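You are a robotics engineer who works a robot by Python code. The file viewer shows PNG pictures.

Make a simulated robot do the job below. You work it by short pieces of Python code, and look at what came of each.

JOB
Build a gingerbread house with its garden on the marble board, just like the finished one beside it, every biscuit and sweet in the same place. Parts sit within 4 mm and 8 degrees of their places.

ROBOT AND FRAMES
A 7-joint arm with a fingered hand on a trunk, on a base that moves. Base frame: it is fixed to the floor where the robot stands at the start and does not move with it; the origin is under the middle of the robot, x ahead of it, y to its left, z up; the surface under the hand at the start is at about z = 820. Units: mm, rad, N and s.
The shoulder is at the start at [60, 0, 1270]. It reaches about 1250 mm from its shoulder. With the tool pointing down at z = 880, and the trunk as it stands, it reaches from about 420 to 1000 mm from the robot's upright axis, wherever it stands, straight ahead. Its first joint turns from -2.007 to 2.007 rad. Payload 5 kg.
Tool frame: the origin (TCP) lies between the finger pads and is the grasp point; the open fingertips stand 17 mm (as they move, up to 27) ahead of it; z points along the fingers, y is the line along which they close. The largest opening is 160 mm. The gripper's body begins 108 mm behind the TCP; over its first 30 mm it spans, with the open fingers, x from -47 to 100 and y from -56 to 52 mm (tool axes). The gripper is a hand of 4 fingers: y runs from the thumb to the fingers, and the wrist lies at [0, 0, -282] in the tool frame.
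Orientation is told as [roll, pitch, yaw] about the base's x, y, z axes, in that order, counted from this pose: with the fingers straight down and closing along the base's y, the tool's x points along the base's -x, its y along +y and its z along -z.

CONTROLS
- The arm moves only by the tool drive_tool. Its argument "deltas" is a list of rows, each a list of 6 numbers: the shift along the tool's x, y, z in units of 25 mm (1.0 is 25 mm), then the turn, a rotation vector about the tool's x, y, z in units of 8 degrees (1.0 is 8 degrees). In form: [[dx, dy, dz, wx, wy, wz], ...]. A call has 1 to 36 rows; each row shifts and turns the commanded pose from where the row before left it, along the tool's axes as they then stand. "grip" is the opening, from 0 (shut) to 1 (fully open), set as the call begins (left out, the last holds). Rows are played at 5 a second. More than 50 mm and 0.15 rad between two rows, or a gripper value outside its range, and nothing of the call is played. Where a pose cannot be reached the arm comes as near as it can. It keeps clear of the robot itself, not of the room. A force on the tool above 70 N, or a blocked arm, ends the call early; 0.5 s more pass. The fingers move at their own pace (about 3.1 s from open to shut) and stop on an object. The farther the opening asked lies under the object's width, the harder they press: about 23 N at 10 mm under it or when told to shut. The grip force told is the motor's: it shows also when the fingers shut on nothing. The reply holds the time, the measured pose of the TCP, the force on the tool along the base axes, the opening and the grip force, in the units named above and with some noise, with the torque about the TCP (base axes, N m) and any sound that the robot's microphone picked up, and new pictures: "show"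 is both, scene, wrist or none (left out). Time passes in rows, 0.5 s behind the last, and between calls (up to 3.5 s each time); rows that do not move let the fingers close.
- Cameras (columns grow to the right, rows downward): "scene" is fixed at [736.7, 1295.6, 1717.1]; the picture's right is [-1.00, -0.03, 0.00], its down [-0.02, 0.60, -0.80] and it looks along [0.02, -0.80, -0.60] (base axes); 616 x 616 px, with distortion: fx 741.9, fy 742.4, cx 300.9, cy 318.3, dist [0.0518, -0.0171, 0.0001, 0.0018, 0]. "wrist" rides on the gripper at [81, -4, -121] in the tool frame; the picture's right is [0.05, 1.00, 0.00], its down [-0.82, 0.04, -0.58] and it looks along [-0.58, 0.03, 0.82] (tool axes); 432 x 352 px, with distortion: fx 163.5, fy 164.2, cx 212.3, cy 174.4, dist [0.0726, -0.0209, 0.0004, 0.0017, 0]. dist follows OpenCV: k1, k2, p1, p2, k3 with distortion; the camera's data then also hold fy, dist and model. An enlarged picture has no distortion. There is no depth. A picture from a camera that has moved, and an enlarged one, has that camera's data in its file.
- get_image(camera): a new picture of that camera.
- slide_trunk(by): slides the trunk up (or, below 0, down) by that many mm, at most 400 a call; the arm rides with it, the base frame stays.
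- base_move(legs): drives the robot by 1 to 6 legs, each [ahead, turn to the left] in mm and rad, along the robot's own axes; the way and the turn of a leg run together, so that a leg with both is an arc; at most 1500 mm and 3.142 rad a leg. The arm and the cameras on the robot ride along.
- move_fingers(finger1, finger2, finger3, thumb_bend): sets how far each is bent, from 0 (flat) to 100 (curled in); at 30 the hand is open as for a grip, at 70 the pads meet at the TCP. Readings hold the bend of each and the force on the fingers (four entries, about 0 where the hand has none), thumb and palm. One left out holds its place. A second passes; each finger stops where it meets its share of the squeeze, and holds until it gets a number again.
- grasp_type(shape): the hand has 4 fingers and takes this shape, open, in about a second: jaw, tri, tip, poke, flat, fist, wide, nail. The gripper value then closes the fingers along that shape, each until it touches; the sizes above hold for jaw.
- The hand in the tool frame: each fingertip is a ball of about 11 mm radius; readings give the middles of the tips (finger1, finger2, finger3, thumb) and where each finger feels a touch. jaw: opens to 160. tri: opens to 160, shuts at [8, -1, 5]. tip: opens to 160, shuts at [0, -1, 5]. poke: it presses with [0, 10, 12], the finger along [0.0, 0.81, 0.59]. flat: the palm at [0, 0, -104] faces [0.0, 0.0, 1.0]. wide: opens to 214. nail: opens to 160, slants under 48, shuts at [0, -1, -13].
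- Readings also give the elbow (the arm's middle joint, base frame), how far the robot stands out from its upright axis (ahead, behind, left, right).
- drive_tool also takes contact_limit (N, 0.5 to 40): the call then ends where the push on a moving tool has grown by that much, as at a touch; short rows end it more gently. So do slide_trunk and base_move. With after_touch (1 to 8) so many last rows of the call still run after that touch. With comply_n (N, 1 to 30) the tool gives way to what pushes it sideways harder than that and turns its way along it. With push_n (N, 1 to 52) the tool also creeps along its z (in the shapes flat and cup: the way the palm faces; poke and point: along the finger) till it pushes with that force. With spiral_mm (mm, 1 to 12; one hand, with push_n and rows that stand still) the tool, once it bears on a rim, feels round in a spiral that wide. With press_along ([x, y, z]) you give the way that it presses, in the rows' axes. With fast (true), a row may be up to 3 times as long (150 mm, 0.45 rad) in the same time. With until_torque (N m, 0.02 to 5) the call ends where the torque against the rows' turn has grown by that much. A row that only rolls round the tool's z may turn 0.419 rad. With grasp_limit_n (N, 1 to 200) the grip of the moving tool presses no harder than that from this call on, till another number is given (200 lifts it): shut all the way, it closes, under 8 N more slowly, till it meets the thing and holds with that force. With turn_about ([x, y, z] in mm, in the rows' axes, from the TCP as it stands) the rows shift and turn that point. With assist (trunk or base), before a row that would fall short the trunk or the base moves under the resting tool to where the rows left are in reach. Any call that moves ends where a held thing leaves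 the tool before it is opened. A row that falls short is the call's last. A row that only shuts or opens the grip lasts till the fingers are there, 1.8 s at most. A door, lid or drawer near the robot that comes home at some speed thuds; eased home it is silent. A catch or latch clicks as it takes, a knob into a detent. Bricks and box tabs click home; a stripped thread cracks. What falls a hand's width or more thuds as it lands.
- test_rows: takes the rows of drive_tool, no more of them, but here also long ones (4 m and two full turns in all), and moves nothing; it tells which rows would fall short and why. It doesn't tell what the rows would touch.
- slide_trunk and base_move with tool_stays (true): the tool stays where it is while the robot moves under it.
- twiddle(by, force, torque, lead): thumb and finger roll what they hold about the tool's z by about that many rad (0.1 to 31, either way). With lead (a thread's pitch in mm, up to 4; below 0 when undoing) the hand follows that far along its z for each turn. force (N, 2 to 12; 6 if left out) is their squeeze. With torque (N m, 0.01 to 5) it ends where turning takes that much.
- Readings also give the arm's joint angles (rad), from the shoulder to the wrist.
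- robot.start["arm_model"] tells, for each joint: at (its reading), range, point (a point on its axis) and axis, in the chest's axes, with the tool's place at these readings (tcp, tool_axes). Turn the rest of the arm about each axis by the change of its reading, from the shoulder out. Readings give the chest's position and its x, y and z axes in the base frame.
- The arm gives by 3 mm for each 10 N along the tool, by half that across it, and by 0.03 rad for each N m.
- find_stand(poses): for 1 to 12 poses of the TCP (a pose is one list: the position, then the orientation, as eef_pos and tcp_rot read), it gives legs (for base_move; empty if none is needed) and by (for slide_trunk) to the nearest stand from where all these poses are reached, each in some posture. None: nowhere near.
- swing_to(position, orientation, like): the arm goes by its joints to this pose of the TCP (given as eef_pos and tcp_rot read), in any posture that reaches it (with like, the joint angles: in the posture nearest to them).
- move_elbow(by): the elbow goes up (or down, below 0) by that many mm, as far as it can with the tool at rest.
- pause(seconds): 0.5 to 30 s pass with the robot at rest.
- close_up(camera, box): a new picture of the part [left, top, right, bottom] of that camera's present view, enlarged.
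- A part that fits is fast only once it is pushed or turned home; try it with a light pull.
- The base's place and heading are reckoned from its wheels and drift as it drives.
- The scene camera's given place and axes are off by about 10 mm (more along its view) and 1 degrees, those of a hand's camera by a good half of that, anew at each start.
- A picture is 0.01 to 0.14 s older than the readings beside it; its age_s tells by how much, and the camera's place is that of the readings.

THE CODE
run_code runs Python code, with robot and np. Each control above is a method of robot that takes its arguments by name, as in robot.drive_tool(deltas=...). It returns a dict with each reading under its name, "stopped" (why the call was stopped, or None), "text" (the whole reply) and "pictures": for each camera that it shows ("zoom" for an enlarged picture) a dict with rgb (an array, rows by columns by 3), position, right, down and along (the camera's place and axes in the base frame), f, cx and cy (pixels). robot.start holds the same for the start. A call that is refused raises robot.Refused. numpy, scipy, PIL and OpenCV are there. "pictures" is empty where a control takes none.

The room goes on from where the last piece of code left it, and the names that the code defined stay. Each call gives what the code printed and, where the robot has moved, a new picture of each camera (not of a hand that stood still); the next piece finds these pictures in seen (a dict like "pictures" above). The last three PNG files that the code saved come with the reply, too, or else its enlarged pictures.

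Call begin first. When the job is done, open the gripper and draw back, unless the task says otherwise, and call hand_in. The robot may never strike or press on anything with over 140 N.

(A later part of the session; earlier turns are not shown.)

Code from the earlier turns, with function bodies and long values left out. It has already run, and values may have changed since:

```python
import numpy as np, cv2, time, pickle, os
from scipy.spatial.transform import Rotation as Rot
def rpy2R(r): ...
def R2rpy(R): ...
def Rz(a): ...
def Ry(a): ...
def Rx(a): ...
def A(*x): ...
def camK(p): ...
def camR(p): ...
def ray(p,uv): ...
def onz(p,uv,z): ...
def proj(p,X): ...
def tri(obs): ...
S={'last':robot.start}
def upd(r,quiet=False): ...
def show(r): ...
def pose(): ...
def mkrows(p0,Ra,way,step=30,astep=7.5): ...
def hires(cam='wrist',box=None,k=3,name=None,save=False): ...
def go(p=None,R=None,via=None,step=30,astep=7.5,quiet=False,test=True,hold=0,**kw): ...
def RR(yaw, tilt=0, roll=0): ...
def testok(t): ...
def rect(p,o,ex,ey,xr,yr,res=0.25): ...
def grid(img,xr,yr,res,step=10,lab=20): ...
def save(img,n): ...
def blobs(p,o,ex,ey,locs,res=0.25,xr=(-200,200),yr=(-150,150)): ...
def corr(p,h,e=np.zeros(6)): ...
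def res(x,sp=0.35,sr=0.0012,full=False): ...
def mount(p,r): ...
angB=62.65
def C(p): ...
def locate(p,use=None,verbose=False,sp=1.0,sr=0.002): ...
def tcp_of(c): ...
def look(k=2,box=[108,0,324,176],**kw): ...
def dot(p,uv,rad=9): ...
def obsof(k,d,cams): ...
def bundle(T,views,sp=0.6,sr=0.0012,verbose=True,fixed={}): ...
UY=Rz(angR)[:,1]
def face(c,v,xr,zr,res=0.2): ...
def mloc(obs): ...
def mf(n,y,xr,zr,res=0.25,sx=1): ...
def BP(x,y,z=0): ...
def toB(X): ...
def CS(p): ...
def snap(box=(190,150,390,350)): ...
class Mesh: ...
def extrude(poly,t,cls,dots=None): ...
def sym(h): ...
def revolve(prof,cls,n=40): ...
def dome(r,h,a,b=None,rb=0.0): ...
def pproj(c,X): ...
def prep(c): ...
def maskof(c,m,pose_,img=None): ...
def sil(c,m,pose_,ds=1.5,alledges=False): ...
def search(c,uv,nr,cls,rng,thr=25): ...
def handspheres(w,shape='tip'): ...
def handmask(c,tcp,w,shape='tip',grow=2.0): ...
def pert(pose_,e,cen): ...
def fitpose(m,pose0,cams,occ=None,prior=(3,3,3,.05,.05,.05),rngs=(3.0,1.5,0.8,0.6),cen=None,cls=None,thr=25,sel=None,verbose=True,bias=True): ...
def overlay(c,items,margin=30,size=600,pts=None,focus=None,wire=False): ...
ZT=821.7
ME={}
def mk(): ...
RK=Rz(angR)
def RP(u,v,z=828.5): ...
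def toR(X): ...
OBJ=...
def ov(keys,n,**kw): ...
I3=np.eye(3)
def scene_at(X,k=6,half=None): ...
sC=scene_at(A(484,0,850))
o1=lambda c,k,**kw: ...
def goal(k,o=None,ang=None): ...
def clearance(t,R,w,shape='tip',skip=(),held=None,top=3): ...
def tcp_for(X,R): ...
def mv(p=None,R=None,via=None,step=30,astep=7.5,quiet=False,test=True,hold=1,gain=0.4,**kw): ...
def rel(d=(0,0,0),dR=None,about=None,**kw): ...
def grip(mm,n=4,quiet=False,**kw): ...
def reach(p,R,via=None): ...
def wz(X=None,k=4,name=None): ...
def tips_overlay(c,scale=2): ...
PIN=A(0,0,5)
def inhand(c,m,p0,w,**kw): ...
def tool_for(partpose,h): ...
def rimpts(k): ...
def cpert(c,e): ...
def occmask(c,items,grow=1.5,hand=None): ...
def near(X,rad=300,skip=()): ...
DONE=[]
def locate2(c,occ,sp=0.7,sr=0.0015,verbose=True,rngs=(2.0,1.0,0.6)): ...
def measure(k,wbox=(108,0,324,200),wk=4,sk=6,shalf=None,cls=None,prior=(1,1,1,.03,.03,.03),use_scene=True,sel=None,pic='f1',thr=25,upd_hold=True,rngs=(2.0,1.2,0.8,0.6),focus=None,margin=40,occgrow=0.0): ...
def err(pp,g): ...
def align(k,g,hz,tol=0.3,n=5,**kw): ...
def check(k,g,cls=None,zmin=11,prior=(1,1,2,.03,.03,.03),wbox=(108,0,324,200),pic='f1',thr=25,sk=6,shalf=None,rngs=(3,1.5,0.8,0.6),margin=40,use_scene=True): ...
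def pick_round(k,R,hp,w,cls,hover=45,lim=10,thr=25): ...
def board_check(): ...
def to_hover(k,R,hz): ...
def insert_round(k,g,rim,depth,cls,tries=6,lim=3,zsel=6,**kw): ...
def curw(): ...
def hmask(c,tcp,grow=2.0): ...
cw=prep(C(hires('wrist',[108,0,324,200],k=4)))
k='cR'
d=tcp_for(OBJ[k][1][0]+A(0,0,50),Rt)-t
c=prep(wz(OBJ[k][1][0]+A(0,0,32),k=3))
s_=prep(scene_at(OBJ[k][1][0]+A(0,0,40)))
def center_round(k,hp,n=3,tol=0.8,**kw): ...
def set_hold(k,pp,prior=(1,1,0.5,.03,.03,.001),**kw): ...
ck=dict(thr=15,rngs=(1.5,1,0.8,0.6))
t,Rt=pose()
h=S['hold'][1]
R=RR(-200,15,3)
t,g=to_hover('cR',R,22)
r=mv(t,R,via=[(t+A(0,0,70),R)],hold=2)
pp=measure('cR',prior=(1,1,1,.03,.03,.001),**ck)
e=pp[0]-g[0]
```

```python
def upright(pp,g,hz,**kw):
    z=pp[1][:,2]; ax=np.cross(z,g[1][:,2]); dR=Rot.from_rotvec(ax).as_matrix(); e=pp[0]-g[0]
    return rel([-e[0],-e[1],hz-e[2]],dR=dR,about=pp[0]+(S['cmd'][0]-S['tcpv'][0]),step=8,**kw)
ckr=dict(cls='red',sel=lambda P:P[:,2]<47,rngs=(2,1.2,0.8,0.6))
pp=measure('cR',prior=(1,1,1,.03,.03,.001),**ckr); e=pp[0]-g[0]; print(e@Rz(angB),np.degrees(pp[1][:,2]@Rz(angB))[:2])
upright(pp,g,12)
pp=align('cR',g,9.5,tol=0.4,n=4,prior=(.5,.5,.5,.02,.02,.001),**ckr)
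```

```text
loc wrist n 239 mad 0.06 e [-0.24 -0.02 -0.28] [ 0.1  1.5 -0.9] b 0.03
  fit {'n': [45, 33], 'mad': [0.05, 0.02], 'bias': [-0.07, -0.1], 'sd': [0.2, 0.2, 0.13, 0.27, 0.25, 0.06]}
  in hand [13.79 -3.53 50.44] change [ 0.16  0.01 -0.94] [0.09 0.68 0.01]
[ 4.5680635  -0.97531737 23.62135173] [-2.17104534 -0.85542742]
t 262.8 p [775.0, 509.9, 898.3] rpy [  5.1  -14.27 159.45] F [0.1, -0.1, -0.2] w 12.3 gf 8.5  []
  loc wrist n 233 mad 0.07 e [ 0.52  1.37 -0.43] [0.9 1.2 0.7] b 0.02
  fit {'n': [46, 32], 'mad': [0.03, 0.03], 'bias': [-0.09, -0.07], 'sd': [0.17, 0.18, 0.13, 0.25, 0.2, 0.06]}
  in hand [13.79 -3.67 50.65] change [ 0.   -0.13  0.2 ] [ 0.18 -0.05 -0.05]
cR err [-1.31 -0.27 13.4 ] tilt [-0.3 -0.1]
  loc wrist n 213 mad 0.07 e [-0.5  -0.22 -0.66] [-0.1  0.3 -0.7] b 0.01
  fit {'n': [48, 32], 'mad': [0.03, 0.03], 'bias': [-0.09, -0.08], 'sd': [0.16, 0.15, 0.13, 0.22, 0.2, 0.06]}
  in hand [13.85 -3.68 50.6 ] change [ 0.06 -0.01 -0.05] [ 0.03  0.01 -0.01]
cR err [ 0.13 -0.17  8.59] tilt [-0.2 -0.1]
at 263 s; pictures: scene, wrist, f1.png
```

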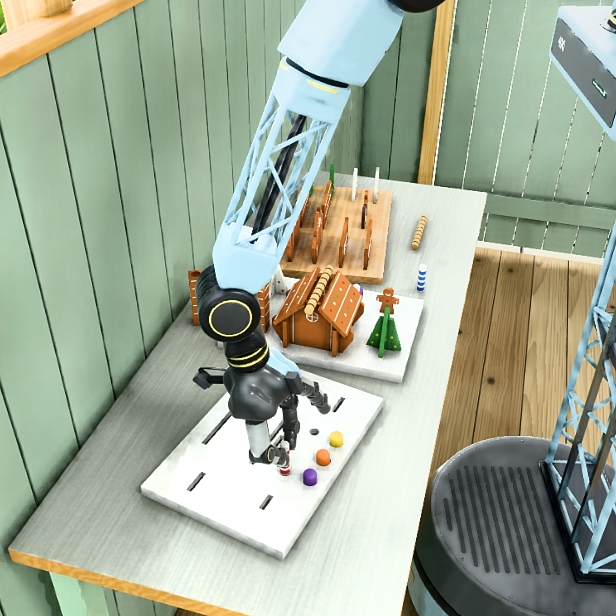

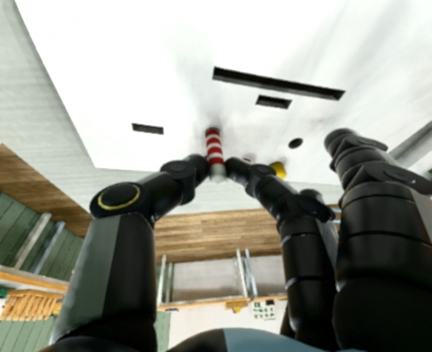

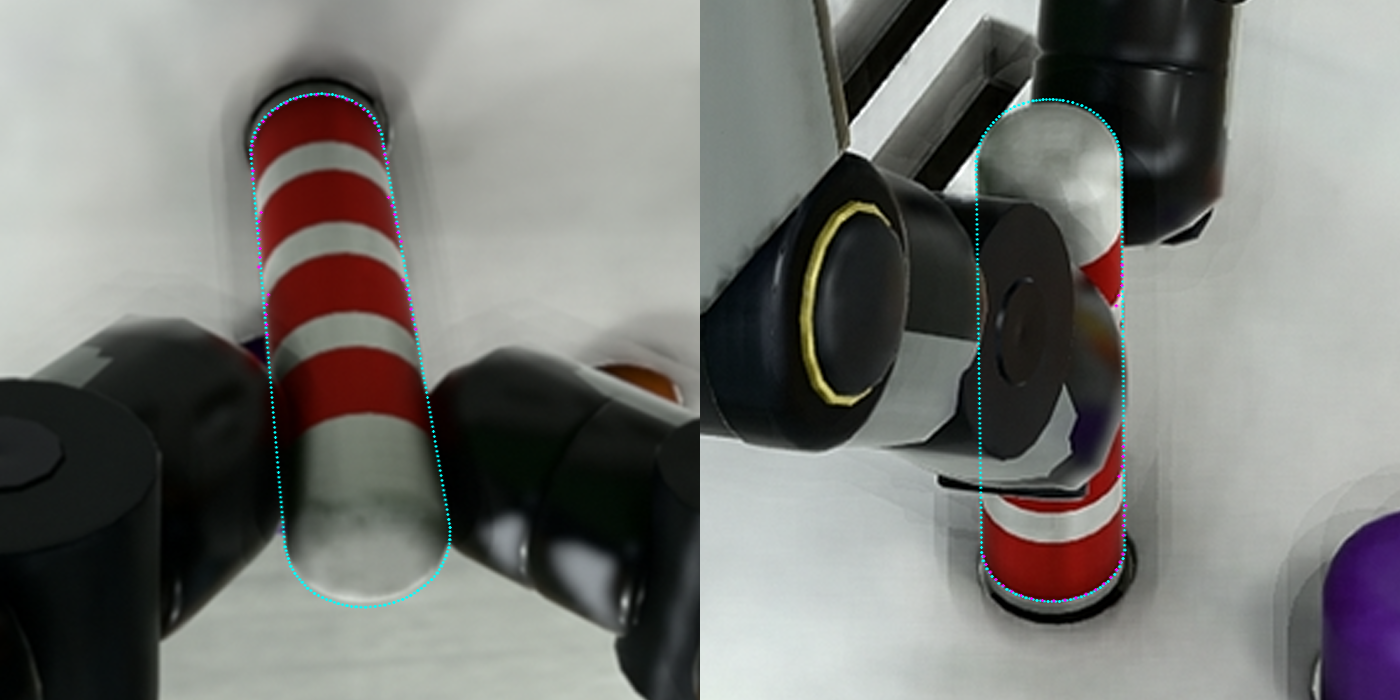

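```python
r=rel([0,0,-10],step=1.5,contact_limit=3,hold=2)
pp=measure('cR',prior=(.5,.5,.5,.02,.02,.001),sel=lambda P:P[:,2]>14,**ck); e=pp[0]-g[0]; print(e@Rz(angB),np.degrees(pp[1][:,2]@Rz(angB))[:2],r['finger forces'])
```

```text
t 265.4 p [776.0, 511.3, 885.1] rpy [  5.1  -14.21 159.45] F [0.0, 0.2, 2.5] w 12.4 gf 8.5  []
  loc wrist n 204 mad 0.07 e [-0.9   0.41 -1.04] [ 0.3 -0.6 -0.3] b 0.03
  fit {'n': [51, 18], 'mad': [0.05, 0.04], 'bias': [-0.12, -0.01], 'sd': [0.07, 0.07, 0.1, 0.19, 0.36, 0.06]}
  in hand [14.12 -3.51 50.44] change [ 0.27  0.16 -0.16] [-0.39  0.19  0.11]
[-0.04350756 -0.86960767 -0.14885904] [0.12451126 0.16906341] [0.0, 6.8, 0.0, 0.0, 7.0, 0.0]
at 265 s; pictures: scene, wrist, f1.png
```

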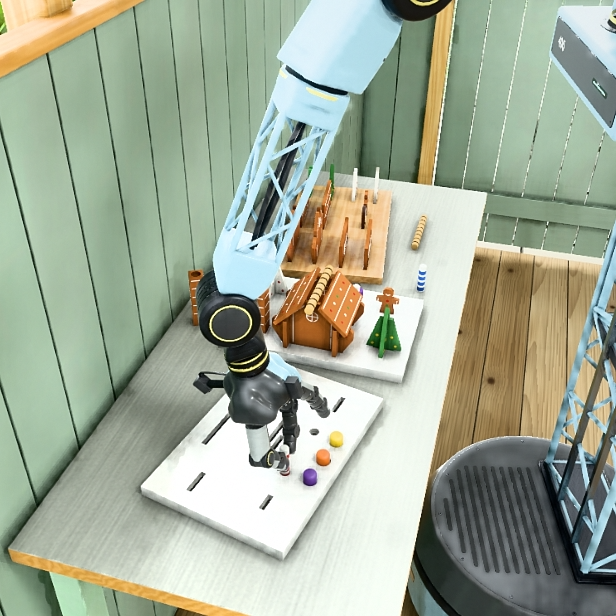

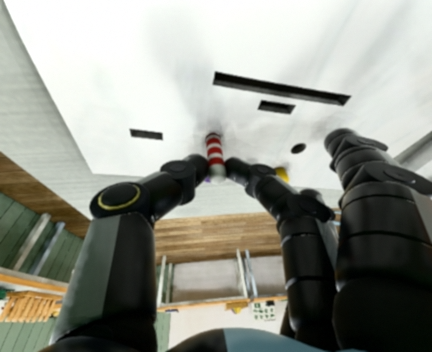

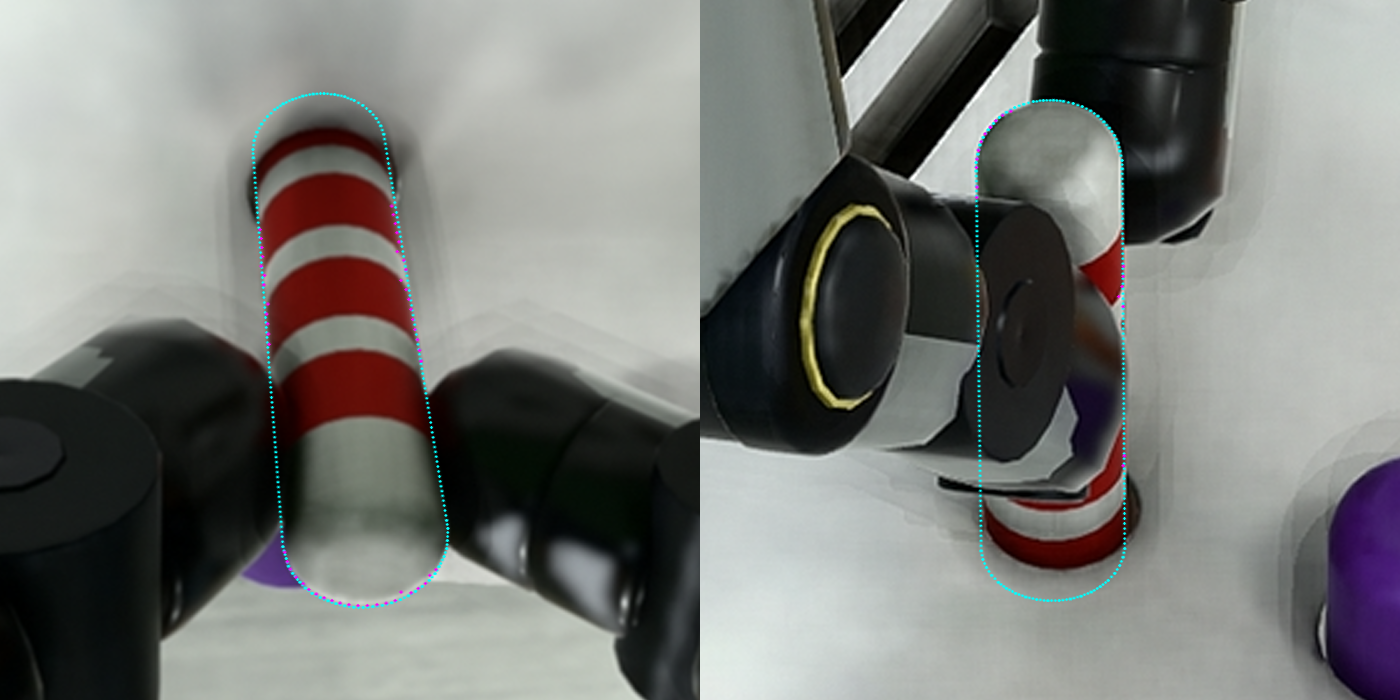

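```python
rel([0,0,0.5]); grip(26,n=5); rel([0,0,45],step=8); DONE.append('cR'); check('cR',g,zmin=14,prior=(1,1,3,.03,.03,.001),thr=15,rngs=(1.5,1,0.8,0.6),pic='f2')
R=RR(-225,15,3); k='cB'; t=tcp_for(OBJ[k][1][0]+A(0,0,50),R)
mv([720,420,1030],via=[(S['cmd'][0]+A(0,0,60),None)]); mv([600,130,1030],R); mv(t+A(0,0,110),R); mv(t+A(0,0,45),R,hold=2)
pp=center_round(k,95,n=2,**ck)
rel([0,0,-20]); r=rel([0,0,-25],step=5,contact_limit=3); assert not r['stopped']
pp=center_round(k,50,**ck)
r=grip(7,n=8); print(r['finger forces'],r.get('touch'),r['bend'])
pp=set_hold(k,pp,**ck)
r=rel([0,0,20],step=5); print(r['finger forces'],r.get('touch'),r['bend'])
```

```text
t 265.9 p [776.0, 511.2, 885.1] rpy [  5.1  -14.21 159.45] F [0.0, 0.5, 2.7] w 12.4 gf 8.5  []
t 268.0 p [774.8, 510.6, 882.4] rpy [  5.1  -14.21 159.45] F [0.0, 0.1, 0.3] w 26.7 gf 0.1  []
t 269.8 p [774.0, 511.6, 929.1] rpy [  5.1  -14.21 159.45] F [-0.8, 0.6, -0.8] w 26.7 gf 0.0  []
  loc wrist n 257 mad 0.07 e [ 0.07  0.47 -0.74] [ 1.6  1.6 -0.2] b -0.06
  fit {'n': [81, 44], 'mad': [0.11, 0.05], 'bias': [-0.03, -0.05], 'sd': [0.09, 0.05, 0.17, 0.18, 0.19, 0.06]}
cR off goal [-0.14 -0.63 -0.33] deg [-0.13  0.05 -0.  ]
t 271.7 p [719.4, 421.0, 1030.6] rpy [  5.1  -14.21 159.45] F [-0.2, -0.5, 0.9] w 26.8 gf 0.0  []
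t 274.6 p [600.0, 128.5, 1033.3] rpy [  3.21 -14.84 135.1 ] F [-0.4, -0.5, -1.1] w 26.8 gf 0.0  []
t 276.5 p [501.4, -29.6, 983.8] rpy [  2.98 -14.84 134.82] F [0.3, -0.5, 0.5] w 26.8 gf 0.2  []
t 277.6 p [502.7, -29.8, 920.0] rpy [  3.15 -14.95 134.65] F [-0.5, 0.1, 0.4] w 26.8 gf 0.1  []
pinch point off [ 0.6  -0.46 -0.74]
t 278.4 p [501.6, -30.2, 899.8] rpy [  2.98 -14.95 134.7 ] F [-0.4, -1.3, -0.2] w 26.8 gf 0.1  []
t 279.9 p [502.6, -30.1, 875.8] rpy [  2.98 -15.07 134.7 ] F [-0.1, 1.1, -0.5] w 26.8 gf 0.1  []
pinch point off [ 0.62 -0.44 -0.02]
t 282.3 p [502.8, -30.2, 875.3] rpy [  2.98 -14.95 134.7 ] F [-0.8, 0.5, 0.2] w 12.4 gf 12.8  []
[0.1, 11.1, 0.1, 0.0, 11.1, 0.0] [None, [-0.1, 7.9, 4.8], None, [-0.4, -7.1, 3.7]] [27.0, 68.0, 27.0, 67.0]
  fit {'n': [78], 'mad': [0.04], 'bias': [-0.08], 'sd': [0.42, 0.33, 0.41, 0.24, 0.27, 0.06]}
hold [11.9  -1.4  52.92] [-0.001  0.009  1.   ]
t 283.4 p [502.8, -30.1, 894.8] rpy [  2.98 -14.95 134.7 ] F [0.0, -0.5, -0.2] w 11.9 gf 11.7  []
[0.0, 9.5, 0.1, 0.0, 9.6, 0.0] [None, [-0.5, 7.4, 5.1], None, [-0.6, -7.1, 4.3]] [27.0, 68.0, 27.0, 67.0]
at 283 s; pictures: scene, wrist, f2.png, f1.png
```

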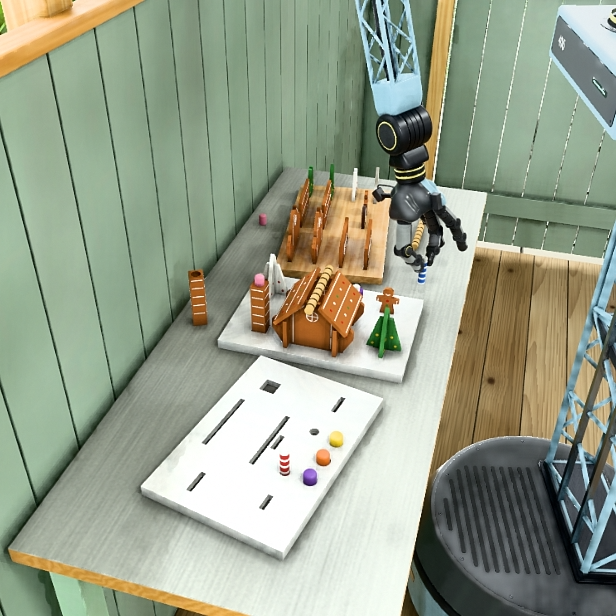

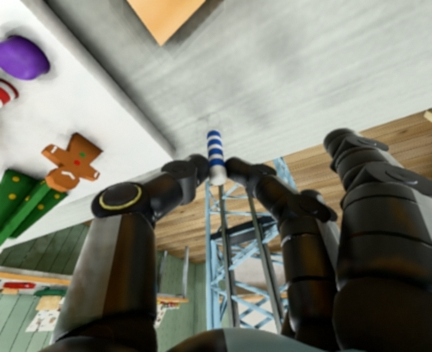

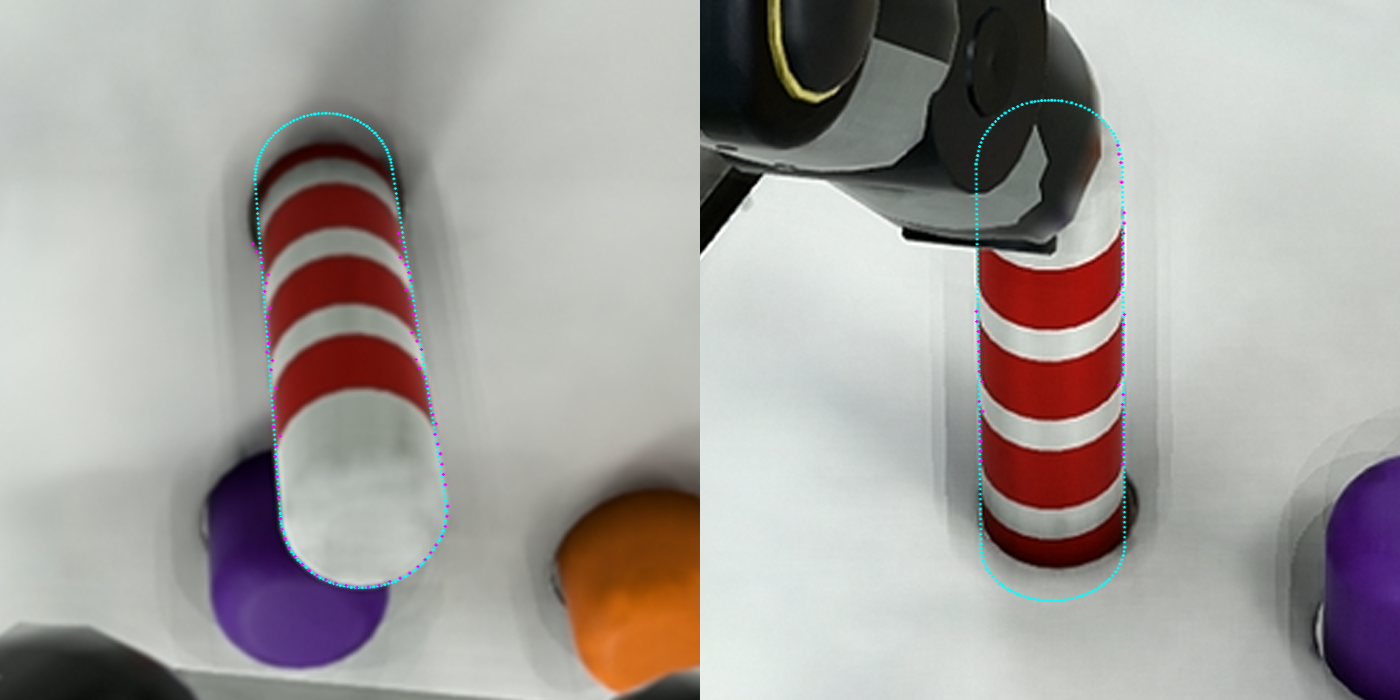

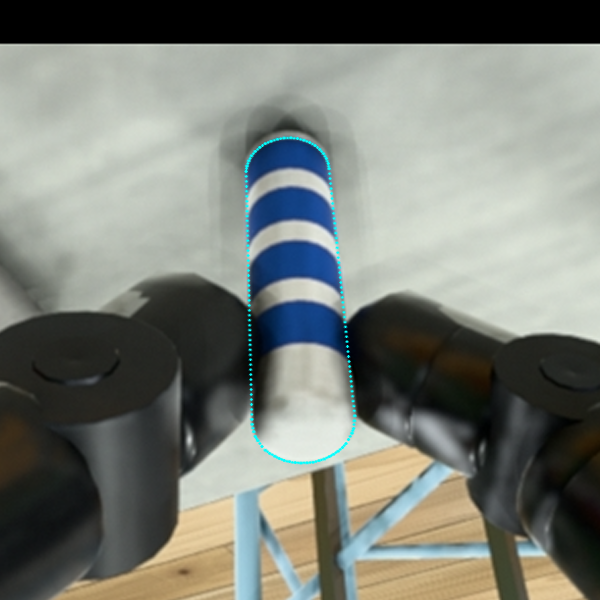

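```python
r=rel([0,0,100]); r=mv([560,70,1050],R)
R=RR(-195,15,3); r=mv([700,380,1050],R)
t,g=to_hover('cB',R,22); r=mv(t,R,via=[(t+A(0,0,70),R)],hold=2)
ckb=dict(cls='blue',sel=lambda P:P[:,2]<47,rngs=(3,2,1.2,0.8,0.6))
pp=measure('cB',prior=(1.5,1.5,1.5,.03,.03,.001),**ckb); e=pp[0]-g[0]; print(e@Rz(angB),np.degrees(pp[1][:,2]@Rz(angB))[:2])
pp=measure('cB',prior=(1,1,1,.03,.03,.001),**ckb); e=pp[0]-g[0]; print(e@Rz(angB),np.degrees(pp[1][:,2]@Rz(angB))[:2])
upright(pp,g,13)
pp=align('cB',g,9.7,tol=0.4,n=4,prior=(.5,.5,.5,.02,.02,.001),**ckb)
```

```text
t 284.8 p [501.3, -28.5, 996.1] rpy [  2.98 -14.95 134.7 ] F [-0.5, -0.4, -0.4] w 12.0 gf 12.1  []
t 286.3 p [559.2, 69.3, 1048.9] rpy [  2.69 -15.07 135.22] F [-0.8, 0.0, -0.6] w 12.0 gf 11.6  []
t 289.3 p [699.7, 381.6, 1050.7] rpy [  2.98 -14.95 164.73] F [0.1, 0.1, 0.5] w 12.1 gf 12.2  []
clear [(27.3, 'board', 1), (28.3, 'dO', 1), (28.8, 'dY', 1), (31.4, 'cR', 1)]
t 291.5 p [730.6, 422.4, 906.8] rpy [  3.09 -15.07 165.24] F [0.0, 0.4, -1.0] w 12.1 gf 12.4  []
  loc wrist n 225 mad 0.06 e [ 0.12  0.37 -1.48] [ 1.3 -0.3 -0.8] b -0.10
  fit {'n': [52, 33], 'mad': [0.06, 0.04], 'bias': [-0.09, -0.05], 'sd': [0.19, 0.16, 0.11, 0.23, 0.24, 0.06]}
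  in hand [12.87 -2.68 50.75] change [ 0.97 -1.28 -2.17] [ 1.63 -0.52 -0.47]
[ 2.1967771   0.23389554 22.67907962] [-1.2896292  -0.59148373]
  loc wrist n 225 mad 0.05 e [ 0.13  0.39 -1.41] [ 1.4 -0.4 -0.8] b -0.15
  fit {'n': [52, 33], 'mad': [0.06, 0.04], 'bias': [-0.09, -0.05], 'sd': [0.19, 0.15, 0.11, 0.23, 0.25, 0.06]}
  in hand [12.85 -2.69 50.75] change [-0.02 -0.01  0.  ] [ 0.02 -0.06 -0.01]
[ 2.23107964  0.24853615 22.74749898] [-1.30561553 -0.65785398]
t 292.3 p [729.5, 422.7, 896.8] rpy [  4.53 -14.84 164.73] F [0.6, -0.5, -0.1] w 12.1 gf 12.1  []
  loc wrist n 211 mad 0.06 e [-0.06  1.05 -0.08] [1.4 0.9 0.3] b -0.18
  fit {'n': [50, 32], 'mad': [0.05, 0.05], 'bias': [-0.08, -0.01], 'sd': [0.17, 0.15, 0.12, 0.22, 0.21, 0.06]}
  in hand [12.65 -2.66 51.23] change [-0.19  0.02  0.47] [ 0.   -0.21 -0.02]
cB err [-0.12  0.57 12.2 ] tilt [-0.  -0.2]
  loc wrist n 200 mad 0.05 e [-0.5  -0.37 -1.08] [ 1.3 -0.1 -0.2] b -0.21
  fit {'n': [49, 32], 'mad': [0.03, 0.03], 'bias': [-0.09, -0.09], 'sd': [0.16, 0.16, 0.12, 0.22, 0.2, 0.06]}
  in hand [12.81 -2.64 50.9 ] change [ 0.16  0.02 -0.33] [0.02 0.28 0.02]
cB err [ 0.6  -0.38 10.18] tilt [-0.  0.]
  loc wrist n 199 mad 0.05 e [-0.5  -0.31 -1.06] [ 1.2 -0.1 -0.1] b -0.21
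  fit {'n': [50, 32], 'mad': [0.06, 0.05], 'bias': [-0.1, -0.04], 'sd': [0.17, 0.16, 0.12, 0.23, 0.21, 0.06]}
  in hand [12.84 -2.67 50.88] change [ 0.03 -0.03 -0.02] [ 0.02 -0.1  -0.01]
cB err [ 0.75 -0.43 10.37] tilt [-0.  -0.1]
  loc wrist n 204 mad 0.05 e [-0.46  1.09  0.2 ] [ 2.3 -0.   1.2] b -0.22
  fit {'n': [49, 31], 'mad': [0.05, 0.04], 'bias': [-0.1, -0.05], 'sd': [0.18, 0.16, 0.12, 0.22, 0.22, 0.06]}
  in hand [12.83 -2.68 50.89] change [-0.01 -0.01  0.01] [ 0.05 -0.02 -0.02]
cB err [-0.96 -0.35  9.82] tilt [-0.1 -0.1]
at 294 s; pictures: scene, wrist, f1.png
```

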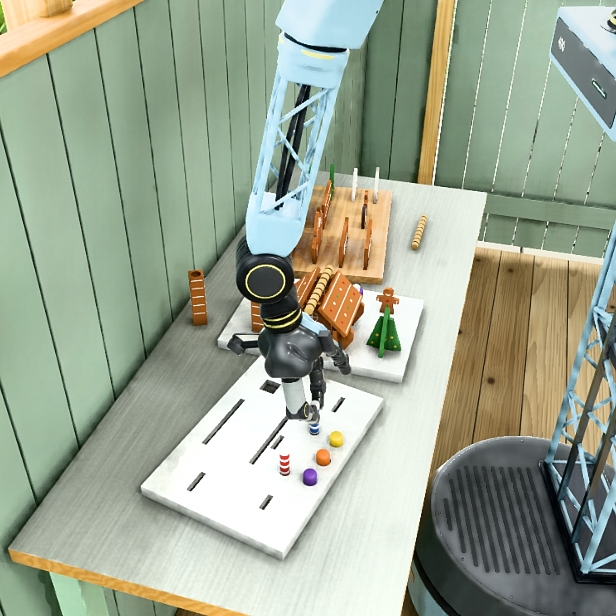

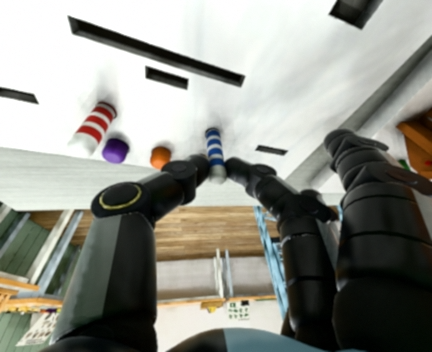

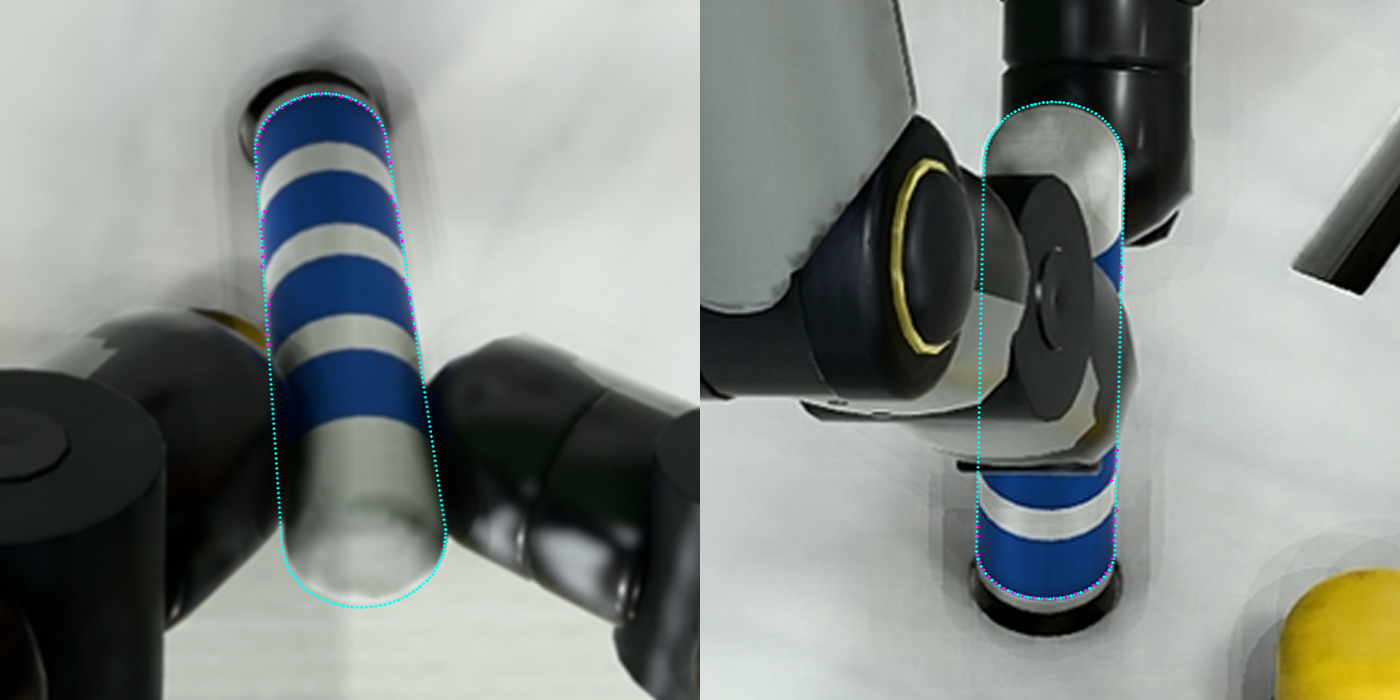

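```python
rng_=np.random.default_rng(1)
def align(k,g,hz,tol=0.35,n=8,dith=(0.08,0.08,0.5),rot=False,ztol=1.0,rtol=0.25,**kw):
    """steer the held part to g (raised by hz); averages the errors and dithers the pose so that other joint steps are tried"""
    off=np.zeros(3); acc=[]; dprev=np.eye(3); roff=np.zeros(3); racc=[]; Q=Rz(angB); vb=kw.pop('verbose',False)
    import io,contextlib
    for i in range(n):
        buf=io.StringIO()
        with contextlib.redirect_stdout(buf): pp=measure(k,**kw)
        e,rv=err(pp,g); 
        if not rot: rv=np.degrees(np.cross(g[1][:,2],pp[1][:,2]))@Q
        print(k,'err',e.round(2),'rot',rv.round(2),S['fitinfo']['mad'],S['fitinfo']['n'])
        if (np.abs(e[:2]).max()<tol and abs(e[2]-hz)<ztol and (not rot or abs(rv[2])<rtol)) or i==n-1: print(buf.getvalue(),end=''); return pp
        ee=e-A(0,0,hz)
        if np.linalg.norm(ee)>2.5: acc=[]
        acc.append(ee-off); new=-np.mean(acc[-4:],0); d=new-off; off=new
        dR=np.eye(3)
        if rot:
            racc.append(rv-roff); newr=-np.mean(racc[-3:],0); dR=Rot.from_rotvec(Q@(newr-roff),degrees=True).as_matrix(); roff=newr
        dn=Rot.from_rotvec(rng_.uniform(-1,1,3)*A(dith),degrees=True).as_matrix()
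        rel(Q@d,dR=dn@dprev.T@dR,about=pp[0]+(S['cmd'][0]-S['tcpv'][0]),quiet=True,step=10); dprev=dn
pp=align('cB',g,9.5,tol=0.4,n=8,prior=(.5,.5,.5,.02,.02,.001),**ckb)
r=rel([0,0,-(pp[0]-g[0])[2]-1],step=1.5,contact_limit=3,hold=2)
pp=measure('cB',prior=(.5,.5,.5,.02,.02,.001),sel=lambda P:P[:,2]>14,**ck); e=pp[0]-g[0]; print(e@Rz(angB),np.degrees(pp[1][:,2]@Rz(angB))[:2],r['finger forces'])
```

```text
cB err [-0.96 -0.35  9.82] rot [ 0.06 -0.07  0.  ] [0.05, 0.04] [49, 31]
cB err [0.04 0.06 9.82] rot [-0.07 -0.03  0.  ] [0.03, 0.02] [49, 30]
  loc wrist n 204 mad 0.05 e [ 0.12 -0.62 -0.55] [ 0.9  0.1 -0. ] b -0.18
  fit {'n': [49, 30], 'mad': [0.03, 0.02], 'bias': [-0.08, -0.1], 'sd': [0.18, 0.15, 0.12, 0.22, 0.22, 0.06]}
  in hand [12.84 -2.64 50.71] change [ 0.01  0.04 -0.19] [-0.07  0.1   0.03]
t 296.9 p [729.8, 422.4, 883.6] rpy [  4.53 -14.67 164.27] F [0.2, -0.8, 0.7] w 12.3 gf 12.3 STOP:stopped in row 10: the force on the tool changed by as much as was asked; the commanded pose now lies on the row's line, as far along as the tool got []
  loc wrist n 190 mad 0.06 e [ 0.28  0.23 -0.66] [0.1 0.2 0. ] b -0.14
  fit {'n': [48, 7], 'mad': [0.11, 0.02], 'bias': [-0.14, -0.02], 'sd': [0.1, 0.08, 0.15, 0.19, 0.33, 0.06]}
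  in hand [13.11 -2.39 51.29] change [0.27 0.25 0.58] [-0.16 -0.08  0.04]
[-0.16286258 -0.65498312 -0.50625159] [0.16630787 0.09160218] [0.1, 10.0, 0.0, 0.0, 9.9, 0.1]
at 297 s; pictures: scene, wrist, f1.png
```

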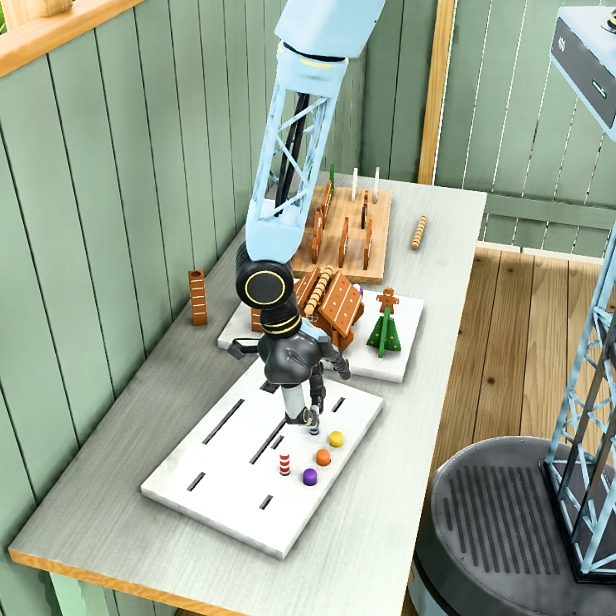

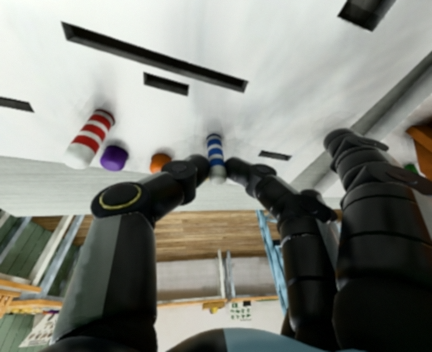

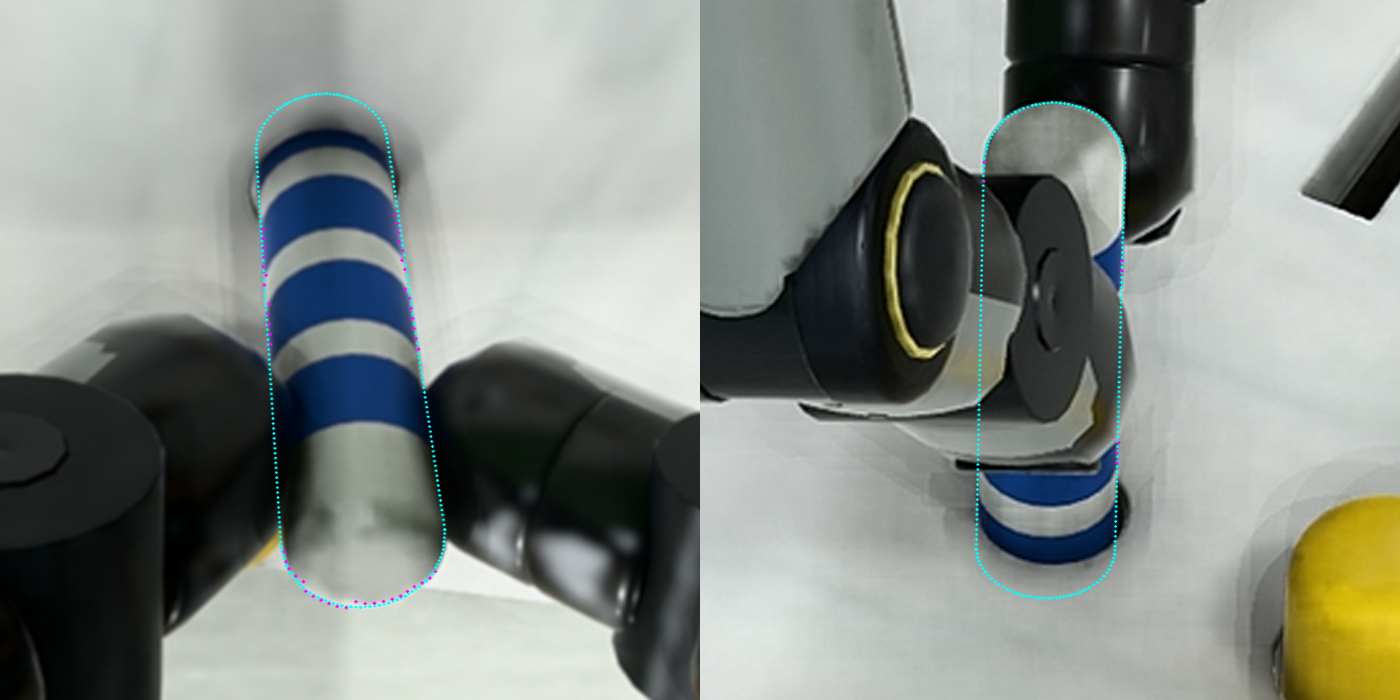

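```python
grip(26,n=5); rel([0,0,45],step=8); DONE.append('cB'); check('cB',g,zmin=14,prior=(1,1,3,.03,.03,.001),thr=15,rngs=(1.5,1,0.8,0.6),pic='f2')
rel([0,0,110])
r=upd(robot.slide_trunk(by=-230,tool_stays=True)); S['cmd']=None; print(r['joint angles'],r['elbow'],r['chest position'])
S['yaw']=-195.
def travel(p,yaw,tilt=0,roll=3.5,via=None,**kw):
    """move with an unwrapped change of heading, spread along the way"""
    if S.get('cmd') is None: S['cmd']=pose()
    p0,Ra=S['cmd']; e=np.degrees(R2rpy(Ra)); y0=e[2]+360*np.round((S['yaw']-e[2])/360); t0=-e[1]; r0=e[0]
    P=np.array([p0]+[A(v) for v in(via or [])]+[A(p)]); s=np.r_[0,np.cumsum(np.linalg.norm(np.diff(P,axis=0),axis=1)+1e-3)]; s/=s[-1]
    us=np.unique(np.r_[s[1:],np.linspace(0,1,int(abs(yaw-y0)/45)+2)[1:]])
    way=[(A([np.interp(u,s,P[:,j]) for j in range(3)]),RR(y0+u*(yaw-y0),t0+u*(tilt-t0),r0+u*(roll-r0))) for u in us]
    r=mv(way[-1][0],way[-1][1],via=way[:-1],**kw); S['yaw']=yaw; print('   joints',r['joint angles'],'elbow',r['elbow']); return r
for k,hp in[('door',49),('man',57),('g3',95),('g4',95)]:
    for yaw in(-277.45,-97.45):
        R=RR(yaw,0,3.5); t=tcp_for(OBJ[k][1][0]+A(0,0,hp),R); print(k,yaw,clearance(t,R,18,skip=[k],top=4))
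for k,hp in[('door',49),('man',57),('gF',95),('gB',95)]:
    for yaw in(62.65,-117.35):
        R=RR(yaw,0,3.5); t=tcp_for(goal(k)[0]+A(0,0,hp),R); print(k,yaw,clearance(t,R,18,skip=[k],top=4))
```

```text
t 299.0 p [729.7, 422.5, 883.2] rpy [  4.53 -14.67 164.27] F [-0.5, -0.8, 0.1] w 28.9 gf 0.0  []
t 300.6 p [730.1, 422.2, 928.8] rpy [  4.53 -14.67 164.27] F [0.0, -0.2, -0.9] w 29.0 gf 0.0  []
  loc wrist n 231 mad 0.05 e [-0.11 -0.65  0.48] [ 0.5  2.4 -1.7] b -0.19
  fit {'n': [75, 44], 'mad': [0.08, 0.05], 'bias': [-0.07, -0.05], 'sd': [0.09, 0.05, 0.19, 0.15, 0.19, 0.06]}
cB off goal [-0.16 -0.56 -0.12] deg [-0.09  0.16  0.  ]
t 302.0 p [731.2, 422.0, 1038.0] rpy [  4.53 -14.67 164.27] F [-0.3, -1.0, -0.2] w 29.0 gf 0.1  []
t 306.0 p [731.1, 421.4, 1039.6] rpy [  4.53 -14.67 164.27] F [0.2, -0.1, 0.8] w 29.0 gf 0.0  []
[-0.621, 0.649, -0.206, 1.894, 0.297, 0.881, 2.042] [514.5, 331.5, 1657.3] [177.8, 151.1, 1290.2]
door -277.45 [(23.0, 'rack', 1), (23.1, 'r3', 1), (33.2, 'man', 1), (38.3, 'table', 1)]
door -97.45 [(-9.6, 'r3', 6), (9.5, 'g3', 6), (12.2, 'r4', 2), (23.0, 'rack', 1)]
man -277.45 [(28.4, 'r3', 1), (31.0, 'rack', 1), (40.4, 'door', 1), (46.3, 'table', 1)]
man -97.45 [(-9.4, 'r3', 6), (14.6, 'r4', 2), (27.2, 'Gup', 6), (31.0, 'rack', 1)]
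g3 -277.45 [(0.2, 'g4', 1), (30.7, 'w1', 6), (33.3, 'w2', 6), (69.0, 'rack', 1)]
g3 -97.45 [(3.3, 'g4', 0), (30.3, 'w2', 1), (68.3, 'r4', 6), (69.0, 'rack', 1)]
g4 -277.45 [(3.3, 'g3', 0), (30.7, 'w2', 6), (61.4, 'w1', 2), (68.1, 'r3', 6)]
g4 -97.45 [(0.2, 'g3', 1), (21.5, 'wall', 2), (69.0, 'rack', 1), (74.9, 'w2', 1)]
door 62.65 [(15.7, 'dP', 6), (15.7, 'dY', 6), (21.5, 'board', 1), (22.4, 'dO', 6)]
door -117.35 [(21.5, 'board', 1), (29.9, 'cB', 1), (29.9, 'cR', 1), (39.4, 'table', 1)]
man 62.65 [(29.5, 'board', 1), (46.7, 'cR', 1), (47.4, 'table', 1), (53.6, 'dP', 6)]
man -117.35 [(29.5, 'board', 1), (47.4, 'table', 1), (48.2, 'cR', 0), (55.1, 'dP', 1)]
gF 62.65 [(37.0, 'cB', 6), (37.1, 'cR', 6), (60.8, 'dP', 6), (60.9, 'dY', 6)]
gF -117.35 [(47.8, 'cB', 1), (47.8, 'cR', 1), (67.5, 'board', 1), (78.1, 'dO', 1)]
gB 62.65 [(45.7, 'cB', 6), (45.8, 'cR', 6), (67.5, 'board', 1), (85.4, 'table', 1)]
gB -117.35 [(67.5, 'board', 1), (76.6, 'wall', 2), (85.4, 'table', 1), (104.9, 'cB', 1)]
at 306 s; pictures: scene, wrist, f2.png
```

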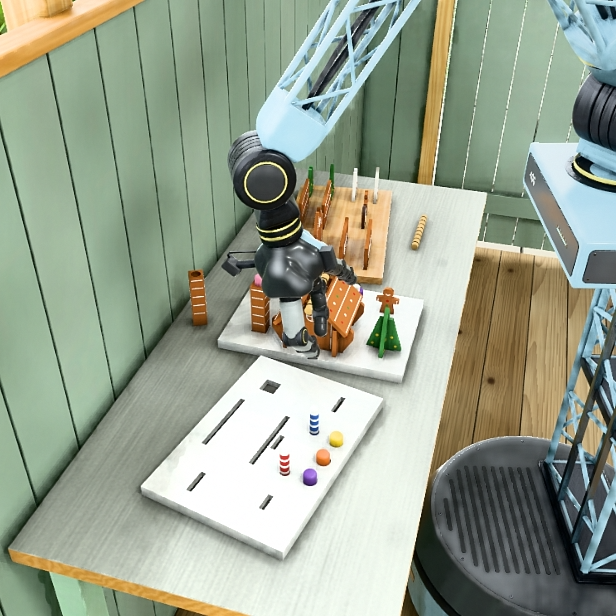

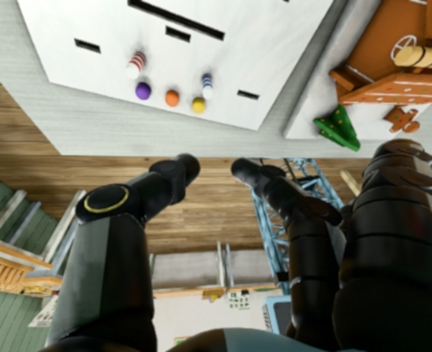

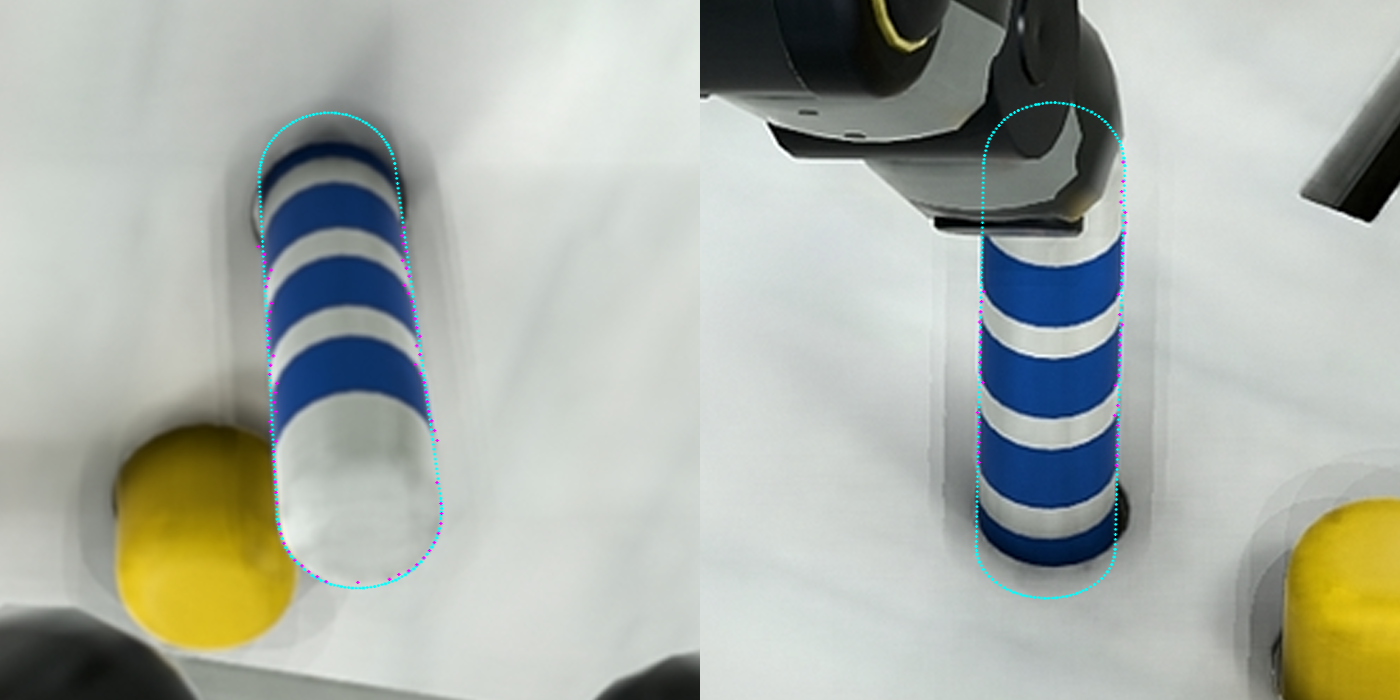

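```python
k='door'; hp=47; R=RR(-277.45,0,3.5); t=tcp_for(OBJ[k][1][0]+A(0,0,hp),R)
grip(20,n=3)
travel([680,100,1060],-200)
travel(t+A(0,0,150),-277.45)
mv(t+A(0,0,50),R,hold=2)
def see_rack(k,hp,dx=0,zmin=12,cls='any',box=(120,30,312,200),pic='f1',prior=(1.5,1.5,0.5,.01,.003,.01),thr=18,rngs=(2,1.2,0.8,0.6)):
    m=ME[OBJ[k][0]]; c=prep(C(hires('wrist',list(box),k=3))); t,Rt=tcp_of(c); p0=OBJ[k][1]
    front=[(mm,p) for mm,p in near(t,skip=[k]) if (p[0]-p0[0])[:2]@(c['position']-p0[0])[:2]>0 and abs((p[0]-p0[0])@UY)<30]
    pp=fitpose(m,p0,[c],occ=[occmask(c,front,1.5,hmask(c,(t,Rt)))],prior=prior,cls=cls,sel=lambda P:P[:,2]>zmin,thr=thr,rngs=rngs)
    X=pp[0]+pp[1]@A(dx,0,hp); e=t+Rt@PIN-X
    print(k,'seen off',((pp[0]-p0[0])@RK).round(2),Rot.from_matrix(RK.T@pp[1]).as_rotvec(degrees=True).round(2),'pinch off (u,v,z)',(e@RK).round(2),'tool yaw',np.degrees(R2rpy(Rt)).round(2))
    if pic: save(overlay(c,[(m,pp)],margin=60,pts=S['fitdata'][0][1],size=700),pic)
    S['tcpv']=(t,Rt)
    return pp,e
pp,e=see_rack(k,hp)
```

```text
t 307.7 p [731.0, 421.5, 1039.2] rpy [  4.53 -14.67 164.27] F [0.3, -1.1, -0.2] w 20.4 gf 0.0  []
t 310.6 p [678.7, 100.4, 1060.2] rpy [  3.32  -0.17 160.03] F [-1.0, -0.5, 0.2] w 20.3 gf 0.1  []
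   joints [-0.284, 0.387, -0.393, 2.346, 0.199, 0.463, 1.646] elbow [459.2, 195.7, 1738.0]
t 314.0 p [613.5, -282.0, 1030.7] rpy [ 3.84  0.17 82.68] F [-0.3, -1.0, 0.0] w 20.3 gf 0.1  []
   joints [0.309, 0.684, -0.642, 2.012, 0.564, 0.682, 1.95] elbow [553.1, 16.7, 1656.3]
t 315.3 p [612.6, -277.2, 929.7] rpy [ 3.38 -0.11 82.79] F [0.2, -0.8, 0.0] w 20.3 gf 0.1  []
  fit {'n': [49], 'mad': [0.07], 'bias': [-0.15], 'sd': [0.06, 0.31, 0.49, 0.56, 0.14, 0.39]}
door seen off [ 0.63  1.3  -0.04] [-0.03 -0.02  0.42] pinch off (u,v,z) [ 0.07  0.47 50.8 ] tool yaw [ 3.44 -0.2  82.71]
at 315 s; pictures: scene, wrist, f1.png
```

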